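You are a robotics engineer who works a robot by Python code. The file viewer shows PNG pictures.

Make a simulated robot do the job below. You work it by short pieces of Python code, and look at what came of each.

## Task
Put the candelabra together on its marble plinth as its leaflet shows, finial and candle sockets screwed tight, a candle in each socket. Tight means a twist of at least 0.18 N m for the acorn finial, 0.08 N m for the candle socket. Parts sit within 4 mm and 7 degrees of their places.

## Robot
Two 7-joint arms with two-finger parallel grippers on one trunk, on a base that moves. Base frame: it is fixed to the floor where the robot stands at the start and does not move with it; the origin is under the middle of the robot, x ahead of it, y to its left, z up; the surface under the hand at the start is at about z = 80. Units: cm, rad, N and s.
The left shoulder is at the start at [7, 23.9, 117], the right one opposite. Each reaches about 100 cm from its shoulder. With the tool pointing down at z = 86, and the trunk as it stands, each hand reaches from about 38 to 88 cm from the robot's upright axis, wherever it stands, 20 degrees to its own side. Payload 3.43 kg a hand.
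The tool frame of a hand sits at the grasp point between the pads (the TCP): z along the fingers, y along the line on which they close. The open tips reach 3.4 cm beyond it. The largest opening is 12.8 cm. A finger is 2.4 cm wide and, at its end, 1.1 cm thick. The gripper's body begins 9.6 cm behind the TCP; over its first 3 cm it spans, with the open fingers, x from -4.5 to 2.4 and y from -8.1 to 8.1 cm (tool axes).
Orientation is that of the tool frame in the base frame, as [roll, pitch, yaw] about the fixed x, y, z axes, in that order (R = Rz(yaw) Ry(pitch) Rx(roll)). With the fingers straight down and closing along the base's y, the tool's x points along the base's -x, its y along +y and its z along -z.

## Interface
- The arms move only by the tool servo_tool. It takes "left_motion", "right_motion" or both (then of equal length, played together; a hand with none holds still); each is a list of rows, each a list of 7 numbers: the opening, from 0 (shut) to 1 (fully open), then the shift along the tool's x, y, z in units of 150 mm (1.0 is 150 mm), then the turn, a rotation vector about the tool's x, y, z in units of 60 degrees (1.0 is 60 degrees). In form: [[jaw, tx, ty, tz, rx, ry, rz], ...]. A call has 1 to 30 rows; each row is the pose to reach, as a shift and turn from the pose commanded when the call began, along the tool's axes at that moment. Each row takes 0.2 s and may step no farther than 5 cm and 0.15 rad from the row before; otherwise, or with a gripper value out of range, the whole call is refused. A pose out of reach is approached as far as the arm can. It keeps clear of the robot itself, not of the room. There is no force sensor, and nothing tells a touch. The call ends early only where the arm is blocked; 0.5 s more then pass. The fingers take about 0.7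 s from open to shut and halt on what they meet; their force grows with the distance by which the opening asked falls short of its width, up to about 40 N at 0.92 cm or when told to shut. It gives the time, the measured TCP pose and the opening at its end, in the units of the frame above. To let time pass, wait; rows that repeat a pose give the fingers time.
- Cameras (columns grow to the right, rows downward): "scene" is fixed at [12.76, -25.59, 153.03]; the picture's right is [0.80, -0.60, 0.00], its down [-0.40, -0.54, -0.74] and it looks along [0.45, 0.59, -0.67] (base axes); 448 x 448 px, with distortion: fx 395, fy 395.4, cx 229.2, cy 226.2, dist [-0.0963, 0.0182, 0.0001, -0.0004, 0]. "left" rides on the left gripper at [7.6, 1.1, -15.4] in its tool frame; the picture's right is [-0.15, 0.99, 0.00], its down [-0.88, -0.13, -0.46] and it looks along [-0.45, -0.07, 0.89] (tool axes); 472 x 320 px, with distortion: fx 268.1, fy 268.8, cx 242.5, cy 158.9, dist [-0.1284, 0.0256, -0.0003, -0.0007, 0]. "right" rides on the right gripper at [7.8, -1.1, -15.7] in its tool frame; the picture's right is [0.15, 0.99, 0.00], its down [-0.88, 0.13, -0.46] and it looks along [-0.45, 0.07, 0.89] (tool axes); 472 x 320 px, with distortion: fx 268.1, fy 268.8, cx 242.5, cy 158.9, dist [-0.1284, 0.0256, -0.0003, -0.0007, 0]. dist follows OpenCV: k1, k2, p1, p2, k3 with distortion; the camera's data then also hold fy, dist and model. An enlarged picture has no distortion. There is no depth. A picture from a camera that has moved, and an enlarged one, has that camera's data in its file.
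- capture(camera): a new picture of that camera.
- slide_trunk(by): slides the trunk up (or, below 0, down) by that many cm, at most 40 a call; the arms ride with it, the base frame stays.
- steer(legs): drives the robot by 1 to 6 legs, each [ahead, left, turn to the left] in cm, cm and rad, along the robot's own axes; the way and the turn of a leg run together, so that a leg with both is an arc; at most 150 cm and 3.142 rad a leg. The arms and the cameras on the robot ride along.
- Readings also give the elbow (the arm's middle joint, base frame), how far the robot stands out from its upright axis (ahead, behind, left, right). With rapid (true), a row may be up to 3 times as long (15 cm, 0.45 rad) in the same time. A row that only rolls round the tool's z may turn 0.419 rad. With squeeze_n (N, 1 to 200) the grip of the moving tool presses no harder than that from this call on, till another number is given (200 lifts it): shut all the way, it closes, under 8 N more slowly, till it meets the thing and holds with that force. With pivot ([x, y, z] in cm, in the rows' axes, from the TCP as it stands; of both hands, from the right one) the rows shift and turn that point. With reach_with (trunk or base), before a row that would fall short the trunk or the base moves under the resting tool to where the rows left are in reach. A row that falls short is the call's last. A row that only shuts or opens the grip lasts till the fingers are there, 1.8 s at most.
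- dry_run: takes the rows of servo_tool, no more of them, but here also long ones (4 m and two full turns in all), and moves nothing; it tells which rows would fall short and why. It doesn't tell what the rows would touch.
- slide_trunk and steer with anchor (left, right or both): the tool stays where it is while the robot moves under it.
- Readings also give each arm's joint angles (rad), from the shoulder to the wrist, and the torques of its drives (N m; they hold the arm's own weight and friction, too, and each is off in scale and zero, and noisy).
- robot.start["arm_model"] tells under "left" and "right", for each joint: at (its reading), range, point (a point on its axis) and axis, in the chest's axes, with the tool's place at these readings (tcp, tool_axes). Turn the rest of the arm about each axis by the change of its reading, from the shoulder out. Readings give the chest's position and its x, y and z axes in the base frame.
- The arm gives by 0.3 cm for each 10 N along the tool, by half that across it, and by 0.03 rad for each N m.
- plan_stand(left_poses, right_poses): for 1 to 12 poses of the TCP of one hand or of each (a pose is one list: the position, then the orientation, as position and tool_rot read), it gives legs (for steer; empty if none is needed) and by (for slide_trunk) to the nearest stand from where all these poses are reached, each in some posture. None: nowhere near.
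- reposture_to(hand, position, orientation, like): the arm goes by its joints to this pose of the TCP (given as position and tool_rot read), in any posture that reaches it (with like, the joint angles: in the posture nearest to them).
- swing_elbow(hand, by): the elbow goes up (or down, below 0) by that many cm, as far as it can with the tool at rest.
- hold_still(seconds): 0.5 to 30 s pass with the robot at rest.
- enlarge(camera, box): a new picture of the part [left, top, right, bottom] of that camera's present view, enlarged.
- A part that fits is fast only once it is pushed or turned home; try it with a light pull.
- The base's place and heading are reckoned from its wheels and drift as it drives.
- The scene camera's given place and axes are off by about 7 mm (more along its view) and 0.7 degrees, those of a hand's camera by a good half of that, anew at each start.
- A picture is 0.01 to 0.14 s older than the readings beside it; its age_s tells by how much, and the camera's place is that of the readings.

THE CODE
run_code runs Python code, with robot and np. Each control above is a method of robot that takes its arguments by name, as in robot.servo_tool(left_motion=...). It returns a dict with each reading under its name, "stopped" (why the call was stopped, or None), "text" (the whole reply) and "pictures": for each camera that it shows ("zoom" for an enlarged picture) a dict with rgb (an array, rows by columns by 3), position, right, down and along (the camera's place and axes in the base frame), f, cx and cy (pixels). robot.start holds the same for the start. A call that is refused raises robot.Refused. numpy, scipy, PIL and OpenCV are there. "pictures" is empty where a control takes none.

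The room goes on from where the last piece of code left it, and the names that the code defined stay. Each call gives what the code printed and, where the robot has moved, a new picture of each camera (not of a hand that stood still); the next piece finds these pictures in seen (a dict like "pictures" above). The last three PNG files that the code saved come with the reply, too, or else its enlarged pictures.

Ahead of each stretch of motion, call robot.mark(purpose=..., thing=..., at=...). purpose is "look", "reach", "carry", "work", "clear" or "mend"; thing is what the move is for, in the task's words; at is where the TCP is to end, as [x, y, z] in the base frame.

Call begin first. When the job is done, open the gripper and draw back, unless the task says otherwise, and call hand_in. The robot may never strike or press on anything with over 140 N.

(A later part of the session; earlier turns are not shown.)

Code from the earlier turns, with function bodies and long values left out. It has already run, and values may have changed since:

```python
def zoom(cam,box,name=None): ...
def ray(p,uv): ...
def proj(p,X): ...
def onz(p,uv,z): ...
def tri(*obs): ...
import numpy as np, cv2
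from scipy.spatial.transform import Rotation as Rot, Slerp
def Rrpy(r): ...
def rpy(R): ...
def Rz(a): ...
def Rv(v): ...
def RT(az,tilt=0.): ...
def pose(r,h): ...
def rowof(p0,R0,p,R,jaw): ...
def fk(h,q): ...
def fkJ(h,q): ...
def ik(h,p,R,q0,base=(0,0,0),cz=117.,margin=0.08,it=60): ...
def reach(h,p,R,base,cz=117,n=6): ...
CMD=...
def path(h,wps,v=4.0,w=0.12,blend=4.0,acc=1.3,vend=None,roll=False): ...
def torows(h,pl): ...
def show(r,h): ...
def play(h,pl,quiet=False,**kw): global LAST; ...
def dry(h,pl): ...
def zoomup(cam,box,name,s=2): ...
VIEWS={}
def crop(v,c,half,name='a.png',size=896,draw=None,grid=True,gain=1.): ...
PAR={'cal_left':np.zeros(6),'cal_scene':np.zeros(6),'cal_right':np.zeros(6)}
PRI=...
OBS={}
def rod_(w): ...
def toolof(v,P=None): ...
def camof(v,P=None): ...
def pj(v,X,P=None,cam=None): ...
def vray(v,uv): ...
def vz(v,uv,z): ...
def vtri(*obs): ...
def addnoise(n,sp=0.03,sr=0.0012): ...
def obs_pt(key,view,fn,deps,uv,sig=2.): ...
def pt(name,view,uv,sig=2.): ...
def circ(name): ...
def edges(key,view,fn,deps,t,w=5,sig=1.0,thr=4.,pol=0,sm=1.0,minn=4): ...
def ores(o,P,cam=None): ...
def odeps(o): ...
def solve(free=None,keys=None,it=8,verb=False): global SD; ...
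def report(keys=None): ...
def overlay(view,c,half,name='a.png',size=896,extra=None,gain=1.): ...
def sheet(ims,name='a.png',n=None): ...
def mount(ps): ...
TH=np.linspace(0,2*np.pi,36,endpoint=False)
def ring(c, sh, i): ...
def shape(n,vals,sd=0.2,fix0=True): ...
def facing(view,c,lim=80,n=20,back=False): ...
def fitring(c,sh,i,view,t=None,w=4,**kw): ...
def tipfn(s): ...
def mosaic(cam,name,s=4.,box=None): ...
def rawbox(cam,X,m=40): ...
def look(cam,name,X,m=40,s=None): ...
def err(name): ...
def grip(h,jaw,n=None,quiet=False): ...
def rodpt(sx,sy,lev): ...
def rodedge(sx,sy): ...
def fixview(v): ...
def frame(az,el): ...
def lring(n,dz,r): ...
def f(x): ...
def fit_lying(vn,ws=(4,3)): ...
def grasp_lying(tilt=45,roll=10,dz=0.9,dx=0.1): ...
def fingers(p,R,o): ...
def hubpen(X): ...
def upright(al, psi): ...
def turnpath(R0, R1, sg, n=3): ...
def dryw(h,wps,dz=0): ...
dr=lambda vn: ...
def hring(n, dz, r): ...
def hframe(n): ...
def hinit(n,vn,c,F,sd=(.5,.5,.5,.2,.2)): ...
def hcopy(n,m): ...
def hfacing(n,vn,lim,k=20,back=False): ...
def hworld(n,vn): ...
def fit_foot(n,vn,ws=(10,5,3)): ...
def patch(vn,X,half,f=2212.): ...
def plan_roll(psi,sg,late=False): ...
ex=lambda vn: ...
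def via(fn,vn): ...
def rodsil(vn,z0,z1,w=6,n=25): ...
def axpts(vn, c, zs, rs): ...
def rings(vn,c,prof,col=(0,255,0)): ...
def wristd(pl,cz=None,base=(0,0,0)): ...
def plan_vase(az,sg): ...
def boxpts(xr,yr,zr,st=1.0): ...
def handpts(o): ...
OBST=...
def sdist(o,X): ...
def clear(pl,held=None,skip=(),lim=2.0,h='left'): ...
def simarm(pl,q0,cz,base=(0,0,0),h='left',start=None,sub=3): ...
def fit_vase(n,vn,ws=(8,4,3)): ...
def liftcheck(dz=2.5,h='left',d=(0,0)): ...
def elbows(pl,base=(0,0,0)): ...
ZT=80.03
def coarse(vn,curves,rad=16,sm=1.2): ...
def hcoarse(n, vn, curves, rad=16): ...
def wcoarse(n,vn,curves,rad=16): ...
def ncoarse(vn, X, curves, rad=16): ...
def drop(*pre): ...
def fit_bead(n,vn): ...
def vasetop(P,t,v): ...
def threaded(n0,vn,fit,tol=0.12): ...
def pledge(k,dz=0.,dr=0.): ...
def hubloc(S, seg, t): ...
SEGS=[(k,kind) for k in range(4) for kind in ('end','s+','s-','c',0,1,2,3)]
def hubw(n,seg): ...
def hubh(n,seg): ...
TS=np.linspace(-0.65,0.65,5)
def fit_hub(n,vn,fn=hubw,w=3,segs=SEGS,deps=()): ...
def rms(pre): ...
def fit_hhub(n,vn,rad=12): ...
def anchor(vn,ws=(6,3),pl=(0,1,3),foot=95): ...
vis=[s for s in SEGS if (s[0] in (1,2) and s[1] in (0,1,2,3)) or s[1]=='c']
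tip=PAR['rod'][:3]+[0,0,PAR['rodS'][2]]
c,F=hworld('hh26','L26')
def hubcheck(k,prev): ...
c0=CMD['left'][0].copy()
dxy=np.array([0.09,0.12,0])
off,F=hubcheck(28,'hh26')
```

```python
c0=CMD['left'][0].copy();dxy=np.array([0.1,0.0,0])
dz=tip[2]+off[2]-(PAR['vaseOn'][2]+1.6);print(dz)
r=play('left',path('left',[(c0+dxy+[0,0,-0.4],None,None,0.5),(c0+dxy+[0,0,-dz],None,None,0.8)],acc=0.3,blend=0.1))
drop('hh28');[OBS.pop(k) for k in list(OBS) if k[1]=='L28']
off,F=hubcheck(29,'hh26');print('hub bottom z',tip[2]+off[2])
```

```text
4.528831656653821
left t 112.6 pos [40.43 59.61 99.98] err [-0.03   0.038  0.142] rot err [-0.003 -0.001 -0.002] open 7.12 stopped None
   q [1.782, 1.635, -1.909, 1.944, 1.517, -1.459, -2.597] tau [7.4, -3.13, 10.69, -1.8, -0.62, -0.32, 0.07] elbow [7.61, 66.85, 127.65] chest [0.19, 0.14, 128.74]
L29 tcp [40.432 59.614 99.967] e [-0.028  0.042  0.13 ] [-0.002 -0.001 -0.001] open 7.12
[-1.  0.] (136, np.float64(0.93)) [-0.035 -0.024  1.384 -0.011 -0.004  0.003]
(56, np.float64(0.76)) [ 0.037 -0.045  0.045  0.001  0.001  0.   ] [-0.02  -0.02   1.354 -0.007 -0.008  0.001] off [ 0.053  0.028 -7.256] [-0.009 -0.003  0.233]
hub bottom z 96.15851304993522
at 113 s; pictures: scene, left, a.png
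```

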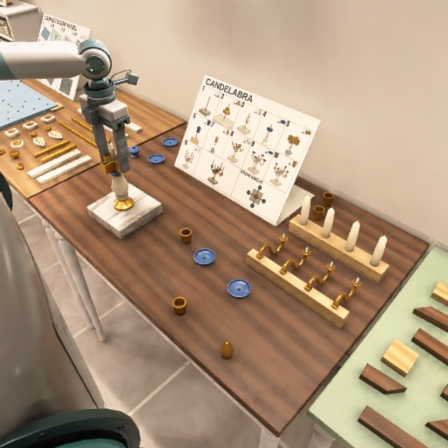

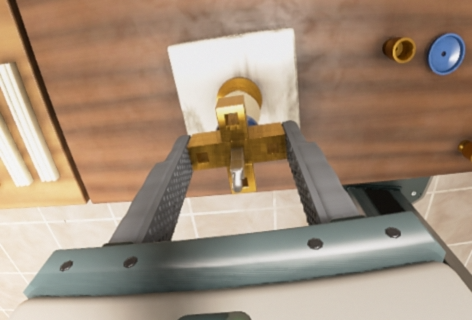

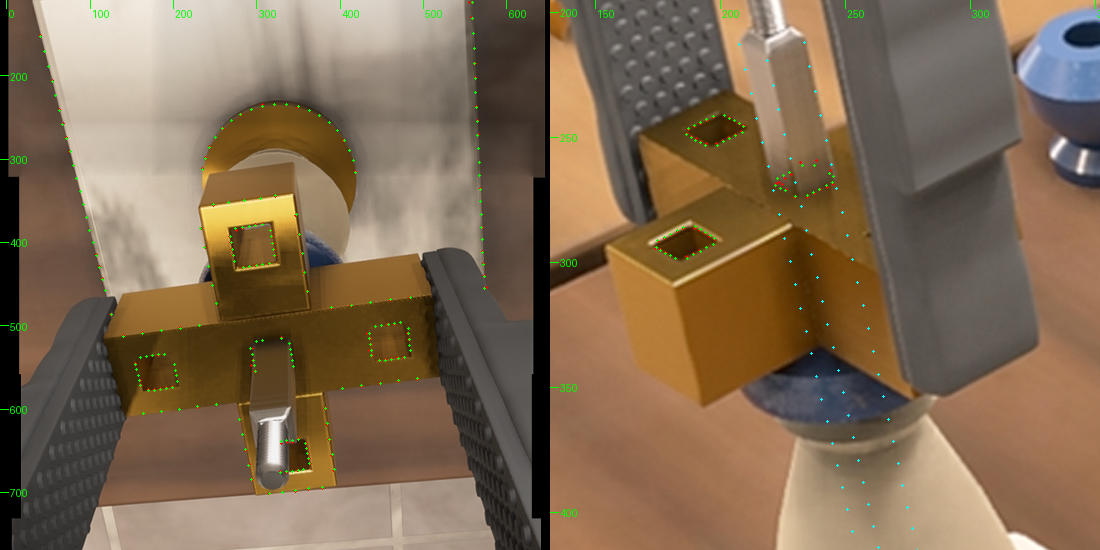

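```python
drop('hh29');[OBS.pop(k) for k in list(OBS) if k[1]=='L29']
X,_=vtri(('L0',np.array([1033,381])*2187/1100),('L4b',np.array([868,174])*VIEWS['L4b']['rgb'].shape[1]/1100));print(X,_)
PAR['knob']=X;shape('knobS',[(0,0.6),(0,1.2),(-0.8,1.9)],0.3)
PAR['pan4h']=vz('L4b',np.array([812,262])*VIEWS['L4b']['rgb'].shape[1]/1100,80.38)
for w_ in (4,3):
    for vn in ('L0','L4b','S23h'):fitring('knob','knobS',0,vn,w=w_)
    for vn in ('L4b','S23h'):fitring('pan4h','panS',1,vn,w=w_)
    solve(['knob','pan4h'])
print(PAR['knob'],PAR['pan4h'],PAR['pan3h'])
kp=[(0,1.2),(-0.7,1.9),(-1.4,1.9),(-3.0,0.9),(-3.5,1.45),(-4,1.45)]
sheet([crop(vn,pj(vn,PAR['knob']-[0,0,2])[0],h_,None,400,rings(vn,PAR['knob'],kp),gain=1.2) for vn,h_ in (('L0',70),('L4b',70),('S23h',50))])
for tl in (0,10,15,20,25):
    Rk=RT(230,-tl);C=PAR['knob']-[0,0,1.05];g=C-Rk@[0,0,1.8]
    print(tl,wristd([(g,Rk,0)]),dryw('left',[(CMD['left'][0]+[0,0,8],CMD['left'][1]),(g+[0,0,8],Rk),(g,Rk)]))
```

```text
[56.093 85.272 83.368] [0.018 0.018]
[56.105 85.258 83.361] [69.616 84.987 80.365] [60.492 78.341 80.367]
0 (np.float64(81.4), np.float64(81.4)) left hand would fall short: row 2, 3 (row 2: joint 7 at its end (1 is at the shoulder); short by 3.6 cm and 0.07 rad; no clear posture reaches the last pose from here; it does with the base 7.1 cm ahead and 7.1 to the left and the trunk moved by -15.0; it does with the tool turned by [0.401, -0.332, 0.0] rad about the base axes; with reach_with the robot looks for a place from which the rows are in reach)
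10 (np.float64(77.2), np.float64(77.2)) every row is in reach
15 (np.float64(75.3), np.float64(75.3)) every row is in reach
20 (np.float64(73.5), np.float64(73.5)) every row is in reach
25 (np.float64(71.8), np.float64(71.8)) every row is in reach
at 113 s; pictures: scene, a.png
```

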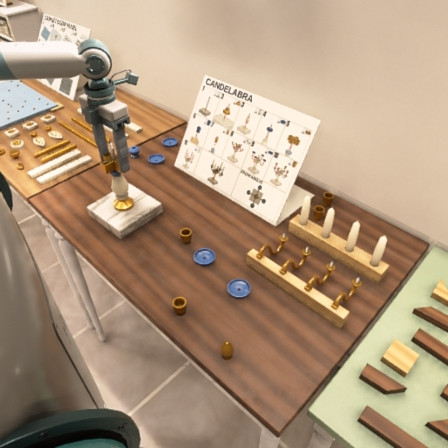

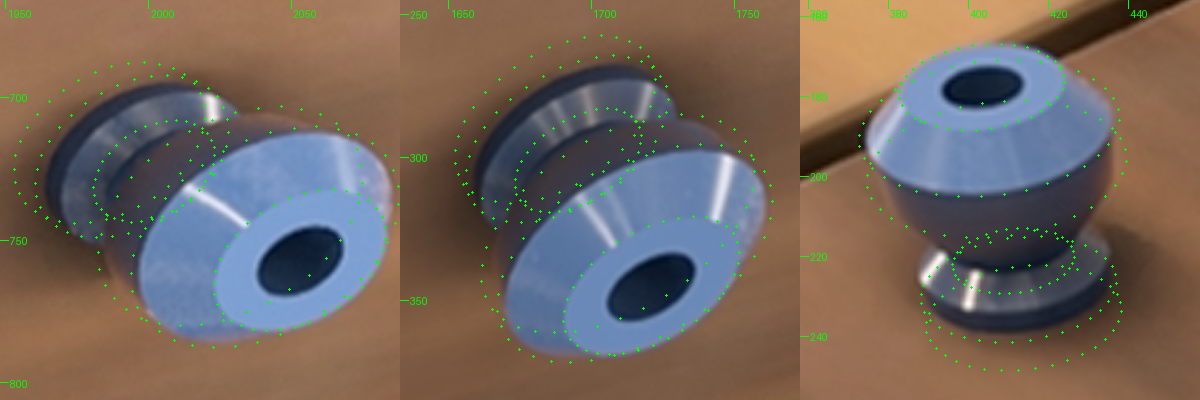

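```python
c0,R0=CMD['left'][:2]
robot.mark(purpose='clear',thing='hub',at=list(c0+[4,1,6]))
r=play('left',[(c0-[0,0,0.06],R0,7.1),(c0-[0,0,0.06],R0,8.4)],quiet=True)
OBST['hubOn']=('c',40.4,59.53,3.6,96.1,98.65);OBST['knob']=('c',56.1,85.26,1.85,80,83.4);OBST['table2']=('b',52,125,33,33,0.16,76,82)
RK=RT(215,-14);gk=PAR['knob']-[0,0,1.0]-RK@[0,0,1.9];pre=gk-5*RK[:,2]
pl=path('left',[(c0+[0.3,0,3.5],R0,8.4,2.2),(c0+[6,2,6],RT(196,-2),7.5,3),((52,78,98),RT(210,-11),6),(pre,RK,5.4,2.5)],acc=1.1)
cl=clear(pl);print(wristd(pl));elbows(pl);d=dry('left',pl+[(gk,RK,5)])
if 'every row' in d['text'] and cl.get('rod',(9,))[0]>0.7:
    robot.mark(purpose='reach',thing='blue knob',at=list(gk))
    r=play('left',pl)
    look('left','L30',[PAR['knob'],PAR['pan3h'],PAR['pan4h']],45)
    shape('knobS',[(0,0.6),(0,1.2),(-0.8,1.8)],0.3)
    print(ncoarse('L30',PAR['knob'],[(ring('knob','knobS',i),TH) for i in (0,1)]))
    for w_ in (5,3):
        for i in (0,1):fitring('knob','knobS',i,'L30',w=w_,thr=2)
        fitring('knob','knobS',2,'L30',w=w_+2,thr=2);fitring('knob','knobS',2,'L4b',facing('L4b',PAR['knob'],90),w=w_,thr=2)
        solve(['n_L30','knobS'])
    solve();print(PAR['knob'],PAR['knobS'],PAR['n_L30'])
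    look('scene','S30',[tip,PAR['rod'][:3],[31,65,83],[49,54,83],[34,50,80]],15)
    sheet([overlay('L30',PAR['knob'],130,None,500),crop('S30',pj('S30',PAR['vaseOn']+[0,0,-2])[0],260,None,500,ex('S30'))])
```

```text
clearance {'hubOn': (0.58, 0)}
(np.float64(49.3), np.float64(73.5))
elbow z 121.3 end [ 22.4  63.  121.3] q end [ 1.079  1.226 -1.358  0.791  1.571 -1.029 -2.952] max err 0.58
17 rows: left hand would fall short: row 17 (row 17: joint 7 at its end (1 is at the shoulder); short by 3.4 cm and 0.0 rad; another posture of the arm reaches the last pose; with reach_with the robot looks for a place from which the rows are in reach)
at 114 s; pictures: scene, left
```

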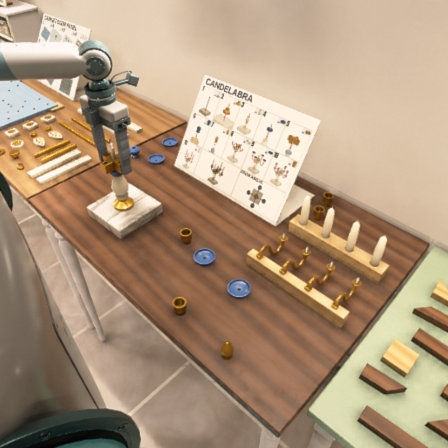

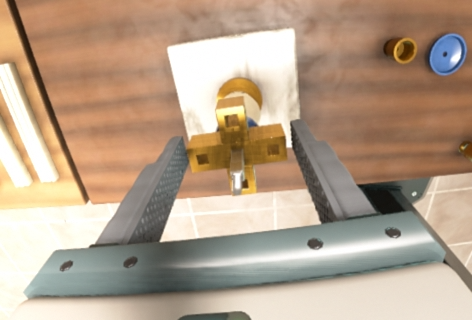

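```python
c0,R0=CMD['left'][:2]
RK=RT(243,-15);gk=PAR['knob']-[0,0,1.0]-RK@[0,0,1.9];pre=gk-5*RK[:,2]
pl=path('left',[(c0+[0.3,0,3.5],R0,8.4,2.2),(c0+[6,2,6.3],RT(200,-2),7.5,3),((52,77,98),RT(232,-12),6),(pre,RK,5.4,2.5)],acc=1.1)
cl=clear(pl);print(wristd(pl));elbows(pl);d=dry('left',pl+[(gk,RK,5)])
if 'every row' in d['text'] and cl.get('rod',(9,))[0]>0.7:
    robot.mark(purpose='reach',thing='blue knob',at=list(gk))
    r=play('left',pl)
    look('left','L30',[PAR['knob'],PAR['pan3h'],PAR['pan4h']],45)
    shape('knobS',[(0,0.6),(0,1.2),(-0.8,1.8)],0.3)
    print(ncoarse('L30',PAR['knob'],[(ring('knob','knobS',i),TH) for i in (0,1)]))
    for w_ in (5,3):
        for i in (0,1):fitring('knob','knobS',i,'L30',w=w_,thr=2)
        fitring('knob','knobS',2,'L30',w=w_+2,thr=2);fitring('knob','knobS',2,'L4b',facing('L4b',PAR['knob'],90),w=w_,thr=2)
        solve(['n_L30','knobS'])
    solve();print(PAR['knob'],PAR['knobS'],PAR['n_L30'])
    look('scene','S30',[tip,PAR['rod'][:3],[31,65,83],[49,54,83],[34,50,80]],15)
    sheet([overlay('L30',PAR['knob'],130,None,500),crop('S30',pj('S30',PAR['vaseOn']+[0,0,-2])[0],260,None,500,ex('S30'))])
```

```text
clearance {'hubOn': (0.58, 1)}
(np.float64(49.3), np.float64(72.9))
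elbow z 124.5 end [ 25.7  62.  124.5] q end [ 1.405  1.169 -1.963  0.786  1.735 -0.949 -2.392] max err 0.02
17 rows: every row is in reach
left t 117.2 pos [55.36 83.69 89.18] err [0.065 0.023 0.154] rot err [ 0.003  0.005 -0.002] open 5.43 stopped None
   q [1.442, 1.201, -1.976, 0.853, 1.693, -0.955, -2.351] tau [17.43, 6.05, 7.02, -5.02, -0.55, -0.02, 0.08] elbow [24.83, 62.92, 124.49] chest [0.38, 0.05, 128.62]
L30 tcp [55.233 83.665 89.142] e [-0.062 -0.002  0.116] [ 0.004  0.004 -0.002] open 5.43
[-4. -3.]
[56.103 85.297 83.346] [-0.     0.602 -0.018  1.196 -0.715  1.791] [ 0.031 -0.067 -0.02  -0.    -0.    -0.   ]
at 117 s; pictures: scene, left, a.png
```

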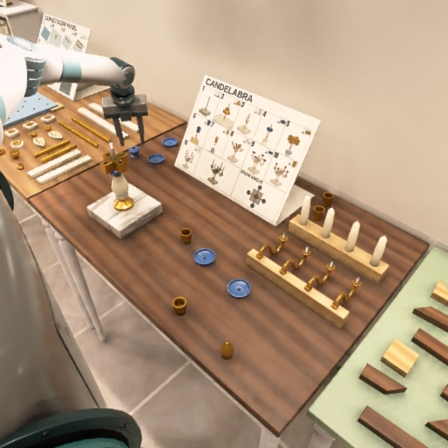

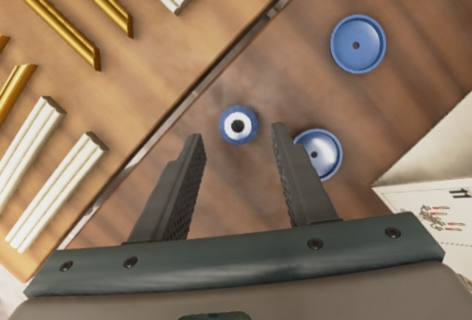

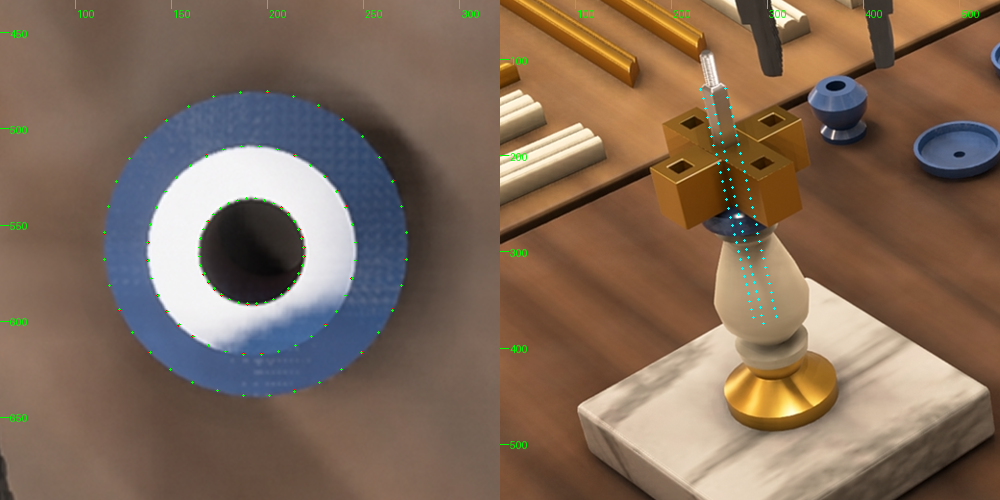

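```python
def shiftS(a,b,X,half=14):
    A=cv2.cvtColor(patch(a,X,half),cv2.COLOR_RGB2GRAY).astype(np.float32);B=cv2.cvtColor(patch(b,X,half),cv2.COLOR_RGB2GRAY).astype(np.float32)
    M=np.eye(2,3,dtype=np.float32)
    try: _,M=cv2.findTransformECC(A,B,M,cv2.MOTION_TRANSLATION,(3,100,1e-6),None,3)
    except Exception as ex_: return None
    return (M[:,2]/3).round(2)
def plcorners():return [PAR['rod'][:3]+Rz(PAR['rod'][3])@[sx*7.3,sy*7.3,0] for sx,sy in ((-1,1),(-1,-1),(1,-1))]
print([shiftS('S0','S30',X) for X in plcorners()],shiftS('S3','S30',tip-[0,0,1.8],10))
e=err('L30')[0]
gk=PAR['knob']-[0,0,0.95]-RK@[0,0,1.9]
r=play('left',path('left',[(gk-e,RK,4.7)],v=1.6,acc=0.6),quiet=True)
r=grip('left',0)
def fit_knob(n,vn,rad=12):
    d=hcoarse(n,vn,[(hring(n,('knobS',2*i),('knobS',2*i+1)),TH) for i in (0,1)],rad)
    for w in (4,3):
        for i in (0,1):edges(n+'_%d'%i,vn,hring(n,('knobS',2*i),('knobS',2*i+1)),[n],TH,w=w,thr=1.5)
        edges(n+'_2',vn,hring(n,('knobS',4),('knobS',5)),[n],np.r_[hfacing(n,vn,50,14),hfacing(n,vn,50,14,True)],w=w,thr=1.5)
        solve([n])
    print(d,rms(n+'_'),PAR[n])
look('left','L31',[PAR['knob']],50)
hinit('hk31','L31',PAR['knob'],np.eye(3),(.3,.3,.1,.03,.03));fit_knob('hk31','L31')
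del OBST['knob']
robot.mark(purpose='carry',thing='blue knob',at=[40.4,59.52,103])
if liftcheck():
    hb=PAR['hk31'][:3]-3.33*hframe('hk31')[:,2];print(RK@hframe('hk31')[:,2])
    hov=tip+[0,0,0.9]-RK@hb;print(hov)
    pl=path('left',[((53.5,81,96),RK,None),(hov+[3,5,1.8],RK,None,3),(hov,RK,None,1.2)],acc=1.0)
    clear(pl,boxpts((-1.8,1.8),(-1.8,1.8),(1,4.5)));elbows(pl);print(wristd(pl));d=dry('left',pl+[(hov-[0,0,6],RK,0)])
    if 'every row' in d['text']:
        r=play('left',pl)
        look('left','L32',[tip+[0,0,4],tip-[0,0,20]],65);look('scene','S32',[tip+[0,0,4],tip-[0,0,6]],20)
        hcopy('hk32','hk31');fit_knob('hk32','L32');c,F=hworld('hk32','L32');print(c-3.33*F[:,2]-tip,F[:,2])
        sheet([overlay('L32',c-[0,0,4],250,None,550,ex('L32')),crop('S32',pj('S32',tip+[0,0,1])[0],100,None,550,rings('S32',c,[(0,1.2),(-0.72,1.79),(-3.33,1.4)])+ex('S32'),gain=1.2)])
```

```text
[array([-0.08,  0.19], dtype=float32), array([0.32, 0.31], dtype=float32), array([-0.02,  0.08], dtype=float32)] [0.07 0.26]
left t 120.4 pos [55.99 85.03 84.17] err [0.08  0.101 0.035] rot err [-0.003  0.001  0.003] open 3.29 stopped None
   q [1.251, 1.079, -1.885, 0.581, 1.847, -0.904, -2.525] tau [18.01, 10.17, 6.18, -5.99, -0.4, -0.04, -0.02] elbow [28.68, 60.09, 120.59] chest [0.42, 0.05, 128.62]
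L31 tcp [55.912 84.983 84.141] e [0.002 0.054 0.005] [-0.002  0.001  0.003] open 3.29
[-2.  2.] (100, np.float64(0.25)) [ 0.18  -0.006  0.711 -0.001  0.003]
lift: opening 3.29 -> 3.29 [55.83, 84.72, 86.55]
[ 0.001 -0.001  1.   ]
[ 40.242  59.203 108.284]
clearance {'table': (1.9, 0), 'rod': (0.12, 17)}
elbow z 122.5 end [  6.4  66.7 127.9] q end [ 1.942  1.658 -1.852  2.143  1.333 -1.666 -1.577] max err 0.02
(np.float64(42.7), np.float64(74.4))
20 rows: every row is in reach
left t 126.6 pos [ 40.43  59.09 108.16] err [ 0.188 -0.113 -0.124] rot err [-0.002  0.     0.003] open 3.29 stopped None
   q [1.915, 1.667, -1.813, 2.164, 1.339, -1.676, -1.564] tau [6.71, -5.58, 10.39, -1.96, -0.69, -0.17, -0.04] elbow [6.33, 66.86, 127.67] chest [0.21, 0.07, 128.57]
L32 tcp [ 40.308  59.087 108.099] e [ 0.066 -0.116 -0.185] [-0.001  0.     0.004] open 3.29
[0. 0.] (100, np.float64(0.43)) [ 0.169 -0.009  0.715  0.     0.   ]
[ 0.063 -0.123  0.708] [-0.    -0.001  1.   ]
at 127 s; pictures: scene, left, a.png
```

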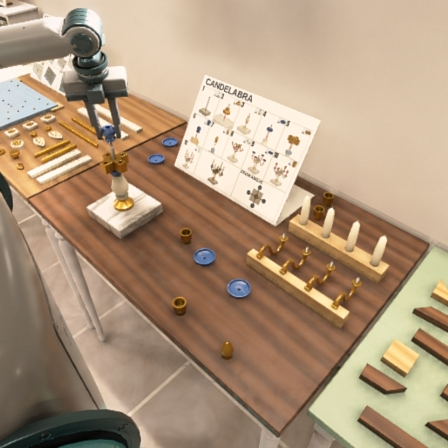

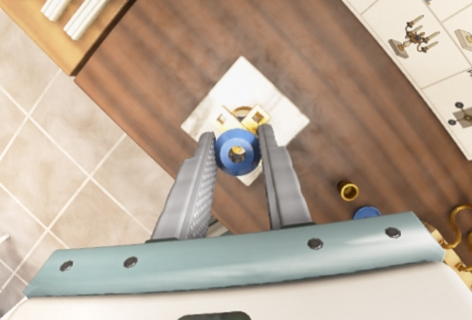

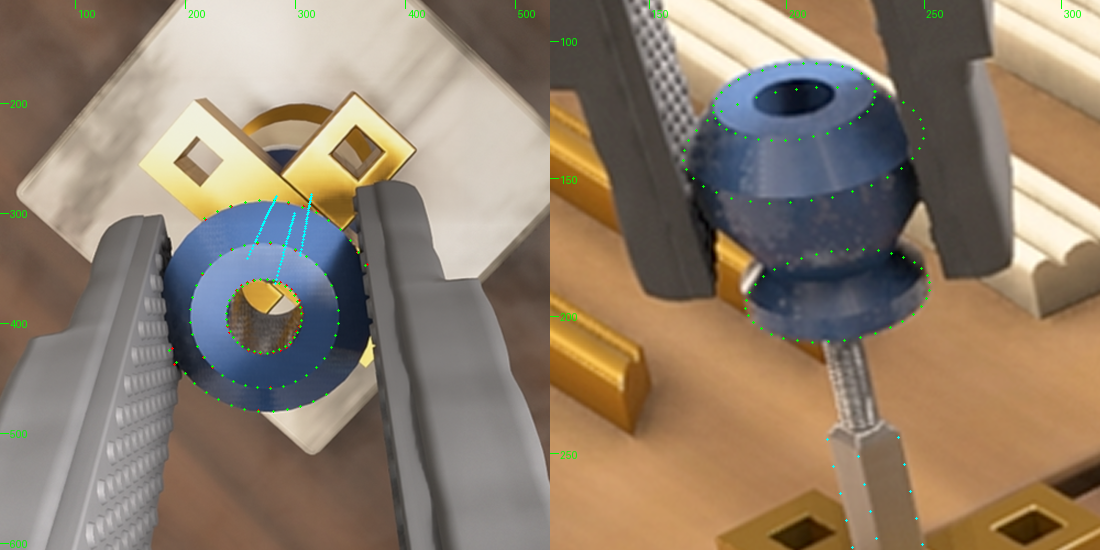

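```python
off=c-3.33*F[:,2]-tip
c0=CMD['left'][0].copy();dxy=np.r_[-0.8*off[:2],0]
r=play('left',path('left',[(c0+dxy+[0,0,-0.4],None,None,0.6),(c0+dxy+[0,0,-3.4],None,None,0.7)],acc=0.4,blend=0.2))
n,ok=threaded('hk32','L33',fit_knob)
c,F=hworld(n,'L33');print(c-3.33*F[:,2]-tip,ok)
if ok:
    dz=c[2]-3.33-(PAR['vaseOn'][2]+1.6+2.5)
    r=play('left',path('left',[(CMD['left'][0]+[0,0,-dz],None,None,0.8)],acc=0.3))
    look('scene','S34',[tip,PAR['vaseOn']],20);look('scene','S34f',[[37.4,7.5,82]],20)
    sheet([overlay('L33',c,150,None,400),crop('S34',pj('S34',tip-[0,0,3])[0],90,None,400,rings('S34',np.r_[tip[:2],98.6],[(0,1.4),(3.33,1.2)]),gain=1.2),crop('S34f',pj('S34f',[37.4,7.5,82.3])[0],70,None,400,gain=1.3)])
```

```text
left t 128.4 pos [ 40.25  59.31 104.9 ] err [0.059 0.009 0.016] rot err [-0.003 -0.     0.001] open 3.29 stopped None
   q [1.854, 1.674, -1.855, 2.162, 1.283, -1.587, -1.55] tau [6.68, -3.81, 10.44, -1.91, -0.73, -0.25, 0.01] elbow [6.14, 66.85, 127.34] chest [0.2, 0.07, 128.57]
L33 tcp [ 40.174  59.279 104.855] e [-0.018 -0.022 -0.029] [-0.002  0.     0.003] open 3.29
[0. 0.] (100, np.float64(0.42)) [ 0.175 -0.005  0.696  0.004 -0.   ]
slip [ 0.006  0.004 -0.018] ez -0.028666457279484803
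[-0.064  0.076 -2.517] True
left t 129.8 pos [ 40.15  59.28 102.67] err [-0.041 -0.021  0.099] rot err [-0.003 -0.     0.004] open 3.29 stopped None
   q [1.812, 1.672, -1.883, 2.162, 1.248, -1.529, -1.531] tau [5.9, -2.49, 10.05, -1.99, -0.61, -0.4, 0.02] elbow [6.14, 66.85, 127.34] chest [0.2, 0.07, 128.58]
at 130 s; pictures: scene, left, a.png
```

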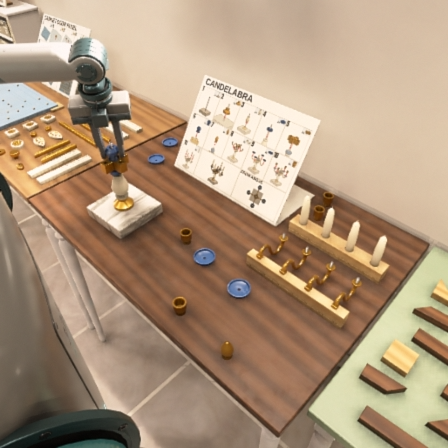

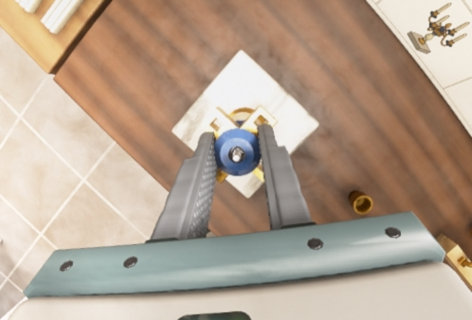

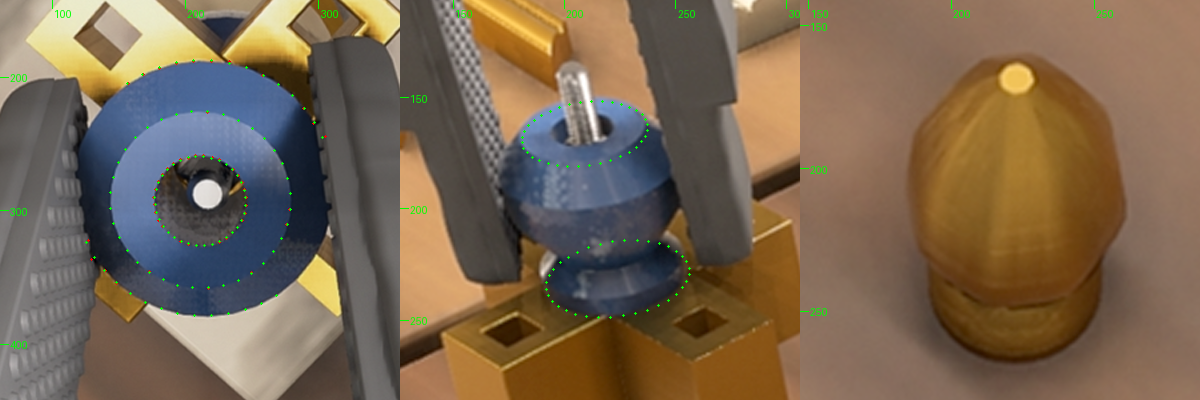

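```python
u0=(pj('S34f',[37.4,7.5,82.3])[0]-70).astype(int);uS=u0+np.array([216,77])*0.35
X,_=vtri(('S34f',uS),('L14',np.array([192,825])*VIEWS['L14']['rgb'].shape[0]/1000),('L0',np.array([51,303])*2187/1100));print(X,_)
PAR['fin']=X
fp=[(0,0.22),(-1.2,1.0),(-2.6,1.45),(-3.3,1.3),(-3.9,0.85),(-4.3,1.2),(ZT-X[2],1.2)]
sheet([crop(vn,pj(vn,X-[0,0,2.4])[0],h_,None,400,rings(vn,X,fp),gain=1.3) for vn,h_ in (('L0',80),('L14',80),('S34f',70),('L5',80))][:3])
c0,R0=CMD['left'][:2]
for rows,nm in (([[0,0,0,0.01,0,0,0.38]],'roll+z'),([[0,0,0,0,0,0,0.38]],'roll')):
    print(nm,robot.dry_run(left_motion=rows)['text'])
```

```text
[37.434  7.592 84.637] [0.27  0.055 0.3  ]
roll+z every row is in reach
roll every row is in reach
at 130 s; pictures: scene, a.png
```

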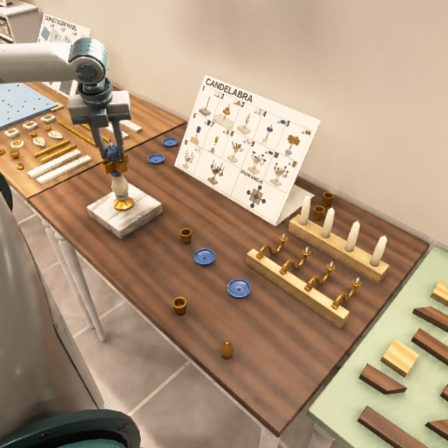

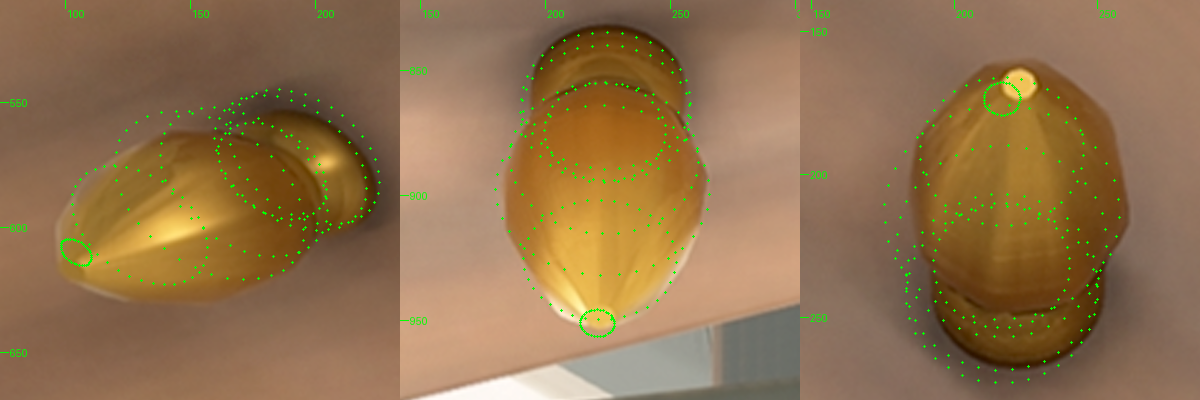

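```python
ob=(('S34f',(222.7,168.3)),('L14',(221,951.5)),('L0',(106,614)))
X,_=vtri(*ob);print(X,_);PAR['fin']=X
for vn,uv in ob:pt('fin',vn,uv,1.5 if vn!='L0' else 3)
robot.mark(purpose='clear',thing='blue knob',at=list(c0+[2,0,5]))
r=play('left',[(c0-[0,0,0.08],R0,3.4),(c0-[0,0,0.08],R0,4.6)],quiet=True)
OBST['knobOn']=('c',40.4,59.53,1.8,98.6,102);OBST['finial']=('c',X[0],X[1],1.45,80,X[2])
RF=RT(360);gf=X+[0,0,-2.6+1.9];pre=gf+[0,0,6]
pl=path('left',[(c0+[0,0,5.5],R0,5,2.2),((47,45,108),RT(275,-6),5),((48,24,100),RT(320),5),(pre+[1,1,2],RT(355),4.6,3),(pre,RF,4.6,2)],acc=1.1,w=0.14)
cl=clear(pl);print(wristd(pl));elbows(pl);d=dry('left',pl+[(gf,RF,5)])
if 'every row' in d['text'] and cl.get('rod',(9,))[0]>0.7:
    robot.mark(purpose='reach',thing='acorn finial',at=list(gf))
    r=play('left',pl)
    look('left','L35',[X],50)
    look('scene','S35',[tip,PAR['vaseOn']],15)
    fp=[(0,0.22),(-1.2,1.0),(-2.6,1.4),(-3.3,1.3),(-3.9,0.85),(-4.3,1.15),(ZT-X[2],1.15)]
    sheet([crop('L35',pj('L35',X-[0,0,2])[0],110,None,500,rings('L35',X,fp),gain=1.3),crop('S35',pj('S35',tip-[0,0,3])[0],100,None,500,rings('S35',np.r_[tip[:2],98.6],[(0,1.4),(3.33,1.2)]))])
```

```text
[37.603  7.589 84.756] [0.069 0.057 0.066]
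clearance {'rod': (1.29, 4), 'hubOn': (0.51, 0), 'knobOn': (0.44, 0)}
(np.float64(37.4), np.float64(43.9))
elbow z 119.6 end [ 45.4  40.  119.6] q end [ 1.359  0.461 -1.845  2.304  1.182 -1.43   1.896] max err 0.02
24 rows: every row is in reach
left t 136.0 pos [37.66  7.5  90.22] err [ 0.057 -0.089  0.164] rot err [ 0.005  0.001 -0.004] open 4.69 stopped None
   q [1.393, 0.442, -1.88, 2.321, 1.185, -1.412, 1.934] tau [21.47, 2.91, 9.06, 0.24, -0.21, -0.22, 0.0] elbow [46.29, 39.51, 120.24] chest [0.41, -0.11, 128.53]
L35 tcp [37.627  7.491 90.194] e [ 0.024 -0.098  0.138] [ 0.005  0.002 -0.003] open 4.69
at 136 s; pictures: scene, left, a.png
```

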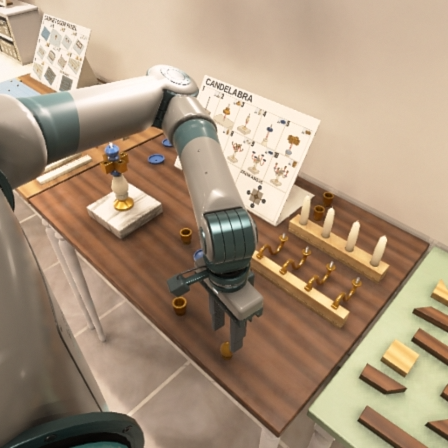

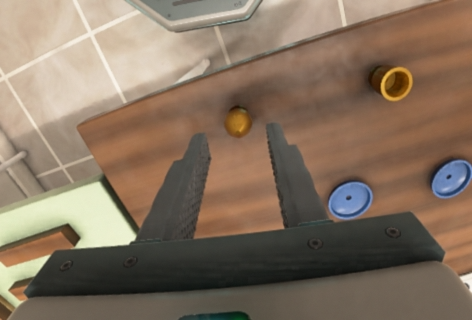

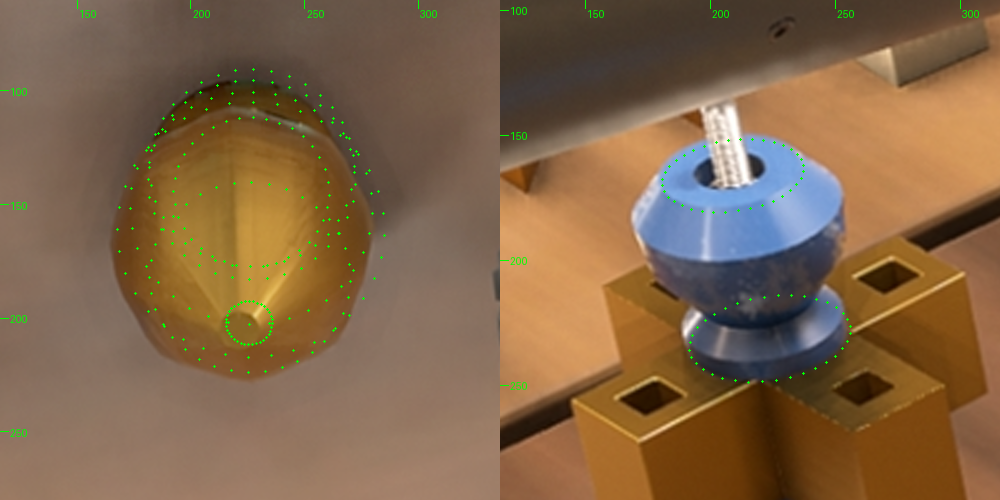

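```python
PAR['finS']=np.array([0,0.22,-4.72,1.13]);PRI['finS']=(PAR['finS'].copy(),np.array([1e-4,.05,.1,.1]))
pt('fin','L35',(221.5,205.3),1.5);solve(['fin','n_L35'])
for w_ in (5,3):
    for vn in ('L35','L14','S34f','L0'):fitring('fin','finS',1,vn,facing(vn,PAR['fin'],55,14),w=w_,thr=1.5)
    fitring('fin','finS',0,'S34f',w=2)
    solve(['fin','finS','n_L35'])
solve();print(PAR['fin'],PAR['finS'],PAR['n_L35']);report([k for k in OBS if k[0].startswith('fin')])
X=PAR['fin'];e=err('L35')[0];gf=X+[0,0,-2.6+1.9]
r=play('left',path('left',[(gf-e,RF,4.0)],v=1.6,acc=0.6),quiet=True)
r=grip('left',0)
look('left','L36',[X],50);look('scene','S36',[X],20)
sheet([overlay('L35',X-[0,0,2],110,None,400,gain=1.3),crop('L36',pj('L36',X-[0,0,2])[0],140,None,400,rings('L36',X,[(0,0.22),PAR['finS'][2:]]),gain=1.3),crop('S36',pj('S36',X-[0,0,2])[0],90,None,400,rings('S36',X,[(0,0.22),PAR['finS'][2:]]),gain=1.3)])
```

```text
[37.649  7.533 84.812] [ 0.     0.193 -4.796  1.103] [0.003 0.044 0.003 0.    0.    0.   ]
fin_pt/S34f n2 0.17; fin_pt/L14 n2 1.70; fin_pt/L0 n2 4.92; fin_pt/L35 n2 0.51; fin.1/L35 n14 0.19; fin.1/L14 n14 0.21; fin.1/S34f n14 0.07; fin.1/L0 n14 0.14; fin.0/S34f n36 0.05
left t 138.4 pos [37.65  7.57 84.  ] err [ 0.029 -0.017  0.029] rot err [ 0.005  0.001 -0.002] open 2.63 stopped None
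   q [1.288, 0.436, -1.953, 2.231, 1.047, -1.36, 1.901] tau [21.2, 2.02, 8.75, 1.57, -0.31, -0.24, 0.01] elbow [45.31, 39.53, 116.48] chest [0.44, -0.16, 128.7]
L36 tcp [37.643  7.586 83.932] e [ 0.022 -0.001 -0.038] [ 0.004  0.    -0.002] open 2.63
at 138 s; pictures: scene, left, a.png
```

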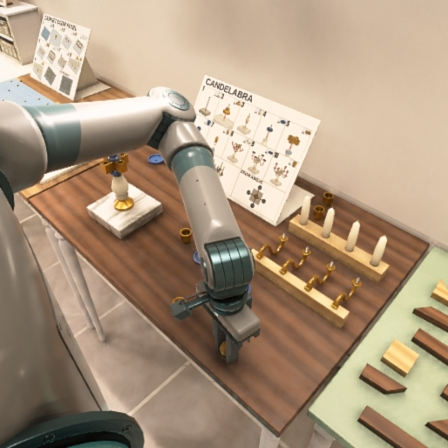

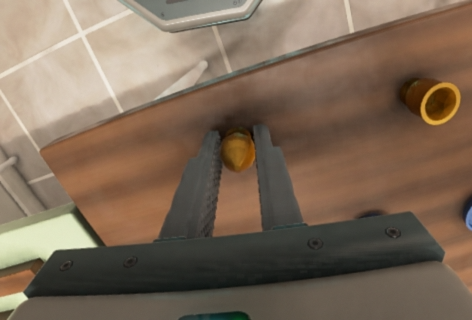

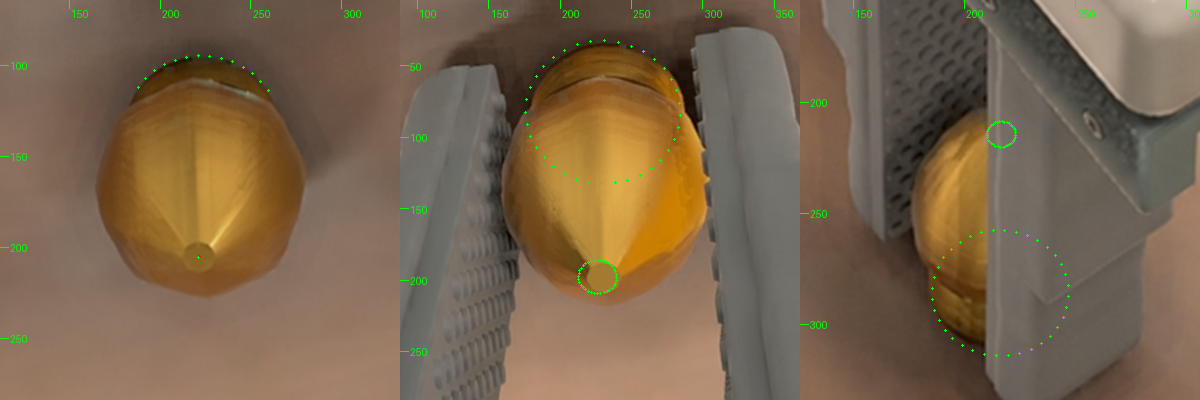

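```python
def fit_fin(n,vn,rad=8):
    cv=[(hring(n,0,0.2),TH),(hring(n,-4.796,1.103),hfacing(n,vn,50,20))]
    d=hcoarse(n,vn,cv,rad)
    for w in (4,3):
        edges(n+'_0',vn,hring(n,0,0.195),[n],TH,w=min(w,3),thr=1.0,sig=2)
        edges(n+'_1',vn,cv[1][0],[n],cv[1][1],w=w,thr=1.5)
        solve([n])
    print(d,rms(n+'_'),PAR[n])
hinit('hn36','L36',X,np.eye(3),(.3,.1,.06,.03,.03));fit_fin('hn36','L36')
del OBST['finial']
robot.mark(purpose='carry',thing='acorn finial',at=[40.4,59.52,107])
if liftcheck():
    hb=PAR['hn36'][:3]-4.8*hframe('hn36')[:,2];print('bottom in tool',hb,hframe('hn36')[:,2])
    RS=RT(143)
    hov=tip+[0,0,0.8]-RS@hb;print(hov)
    pl=path('left',[((43,13,95),RT(25),None),((49,35,106),RT(85),None),(hov+[1,-4,1.8],RT(138),None,3),(hov,RS,None,1.2)],acc=1.0,w=0.14)
    clear(pl,boxpts((-1.4,1.4),(-1.4,1.4),(-1,4)));o=elbows(pl);print(wristd(pl))
    d=dry('left',[pl[int(round(i))] for i in np.linspace(0,len(pl)-1,20)]+[(hov-[0,0,1.5],RS@Rz(a_),0) for a_ in np.linspace(0,5.6,10)])
    if 'every row' in d['text']:
        r=play('left',pl)
        look('left','L37',[tip+[0,0,5],tip-[0,0,20]],65);look('scene','S37',[tip+[0,0,5],tip-[0,0,6]],20)
        hcopy('hn37','hn36');fit_fin('hn37','L37');c,F=hworld('hn37','L37');print(c-4.8*F[:,2]-tip,F[:,2])
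        sheet([overlay('L37',c-[0,0,7],230,None,550,ex('L37')),crop('S37',pj('S37',tip+[0,0,1])[0],100,None,550,rings('S37',c,[(0,0.2),(-4.8,1.1)])+ex('S37'),gain=1.2)])
```

```text
[4. 0.] (56, np.float64(0.39)) [-0.023  0.014 -0.873 -0.003 -0.017]
lift: opening 2.63 -> 2.63 [37.78, 7.77, 86.41]
bottom in tool [-0.104 -0.022  3.927] [ 0.017  0.007 -1.   ]
[ 40.464  59.447 108.141]
clearance {'rod': (0.64, 24)}
elbow z 118.4 end [  7.6  66.7 128.8] q end [ 1.729  1.626 -1.643  1.937  1.596 -1.656  2.809] max err 0.02
(np.float64(38.6), np.float64(48.9))
30 rows: every row is in reach
left t 145.9 pos [ 40.48  59.43 108.11] err [ 0.016 -0.017 -0.031] rot err [ 0.004  0.003 -0.004] open 2.63 stopped None
   q [1.635, 1.637, -1.536, 1.958, 1.602, -1.665, 2.815] tau [8.6, 0.2, 11.46, -2.12, -0.21, -0.35, 0.07] elbow [7.18, 66.95, 128.42] chest [0.27, 0.08, 128.66]
L37 tcp [ 40.412  59.418 108.166] e [-0.051 -0.028  0.025] [ 0.003  0.002 -0.003] open 2.63
[ 0. -1.] (56, np.float64(0.28)) [-0.022  0.014 -0.867 -0.002 -0.005]
[-0.019 -0.056  0.819] [ 0.003 -0.011  1.   ]
at 146 s; pictures: scene, left, a.png
```

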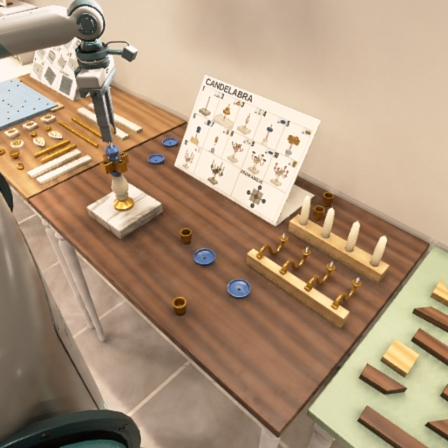

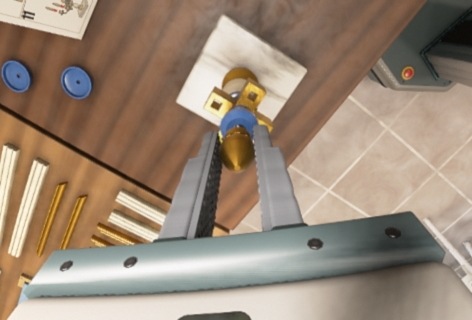

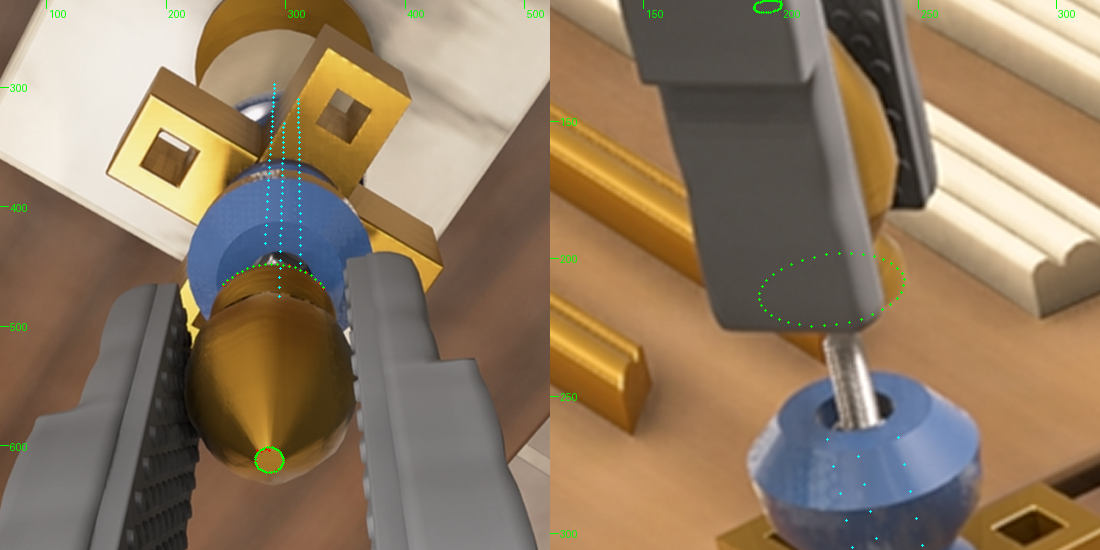

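```python
PAR['hubOn']=np.r_[tip[:2],98.6,0.228];PRI['hubOn']=(PAR['hubOn'].copy(),np.array([.1,.1,.1,.05]))
holes=lambda ks:[(k,j) for k in ks for j in (0,1,2,3)]
for w_ in (4,2):
    fit_hub('hubOn','S30',w=w_,segs=holes((0,1,2,3)));fit_hub('hubOn','L37',w=w_+2,segs=holes((0,1)));fit_hub('hubOn','L32',w=w_+2,segs=holes((0,1)))
    solve(['hubOn','n_L37','n_L32'])
solve();print(PAR['hubOn'],rms('hubOn'),PAR['n_L37'],PAR['rod'])
tip=PAR['rod'][:3]+[0,0,PAR['rodS'][2]];c,F=hworld('hn37','L37');off=c-4.8*F[:,2]-tip;print('off',off)
def fincheck(k,prev='hn37',pic=True):
    vn,sn,n='L%d'%k,'S%d'%k,'hn%d'%k
    look('left',vn,[tip+[0,0,4],tip-[0,0,8]],45);look('scene',sn,[tip+[0,0,4],tip-[0,0,5]],12)
    hcopy(n,prev);fit_fin(n,vn,5);c,F=hworld(n,vn);print('finial bottom - tip',c-4.8*F[:,2]-tip)
    if pic: sheet([overlay(vn,c-[0,0,5],200,None,500,ex(vn)),crop(sn,pj(sn,tip+[0,0,0])[0],80,None,500,rings(sn,c,[(0,0.2),(-4.8,1.1)])+ex(sn),gain=1.2)])
    drop(n+'_')
c0=CMD['left'][0].copy();dxy=np.r_[-0.8*off[:2],0]
robot.mark(purpose='work',thing='acorn finial',at=list(c0+[0,0,-2.3]))
r=play('left',path('left',[(c0+dxy+[0,0,-0.3],None,None,0.4),(c0+dxy+[0,0,-off[2]-0.55],None,None,0.35)],acc=0.3,blend=0.1))
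fincheck(38)
```

```text
[40.412 59.523 98.636  0.229] (154, np.float64(0.82)) [ 0.063  0.022 -0.018  0.    -0.    -0.   ] [40.383 59.535 83.514  0.227]
off [ 0.057 -0.041  0.798]
left t 147.4 pos [ 40.52  59.52 106.85] err [0.102 0.041 0.057] rot err [ 0.003  0.001 -0.004] open 2.63 stopped None
   q [1.611, 1.641, -1.552, 1.963, 1.588, -1.627, 2.815] tau [7.69, 0.18, 10.94, -2.83, -0.31, -0.15, 0.02] elbow [7.44, 66.8, 129.02] chest [0.26, 0.08, 128.66]
L38 tcp [ 40.427  59.476 106.783] e [ 0.008 -0.003 -0.011] [ 0.003  0.001 -0.003] open 2.63
[0. 0.] (56, np.float64(0.19)) [-0.026  0.012 -0.862 -0.002 -0.006]
finial bottom - tip [ 0.007 -0.002 -0.573]
at 147 s; pictures: scene, left, a.png
```

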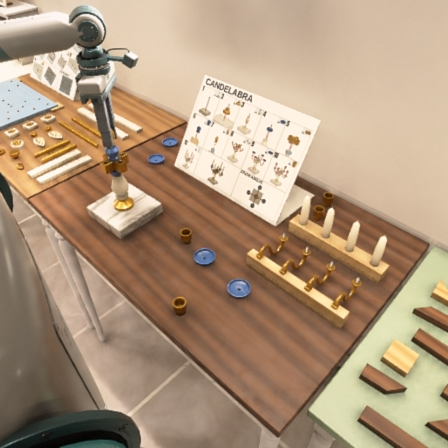

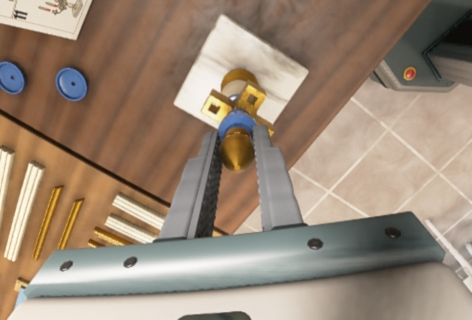

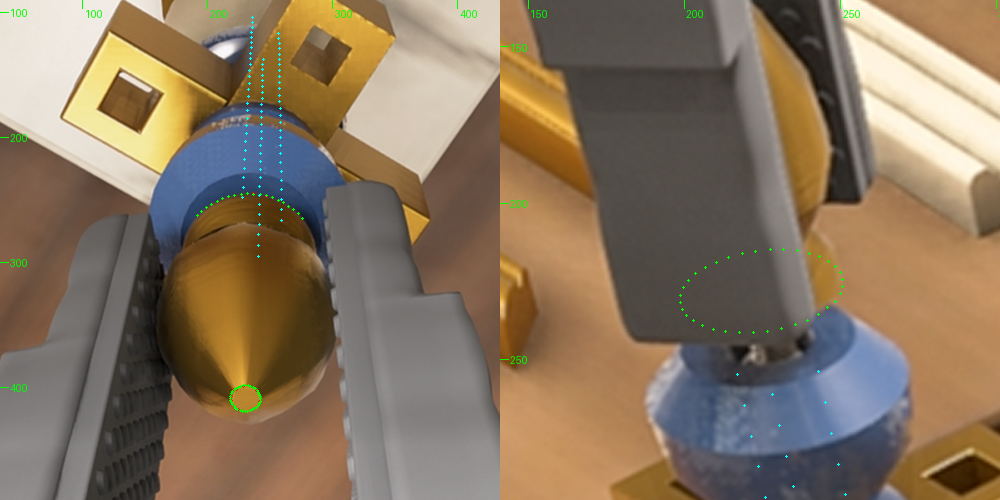

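```python
c0=CMD['left'][0].copy()
r=play('left',path('left',[(c0+[0,0,-0.5],None,None,0.25)],acc=0.2))
fincheck(39)
```

```text
left t 148.4 pos [ 40.42  59.5  106.54] err [0.002 0.021 0.247] rot err [ 0.006  0.002 -0.004] open 2.63 stopped None
   q [1.604, 1.639, -1.557, 1.965, 1.583, -1.618, 2.817] tau [7.3, 0.57, 10.59, -1.37, 0.64, -0.01, -0.09] elbow [7.12, 66.77, 128.62] chest [0.39, 0.13, 128.56]
L39 tcp [ 40.399  59.518 106.479] e [-0.019  0.039  0.186] [ 0.005  0.001 -0.003] open 2.63
[-1.  0.] (56, np.float64(0.16)) [-0.031 -0.002 -0.862  0.003 -0.005]
finial bottom - tip [-0.029  0.039 -0.877]
at 148 s; pictures: scene, left, a.png
```

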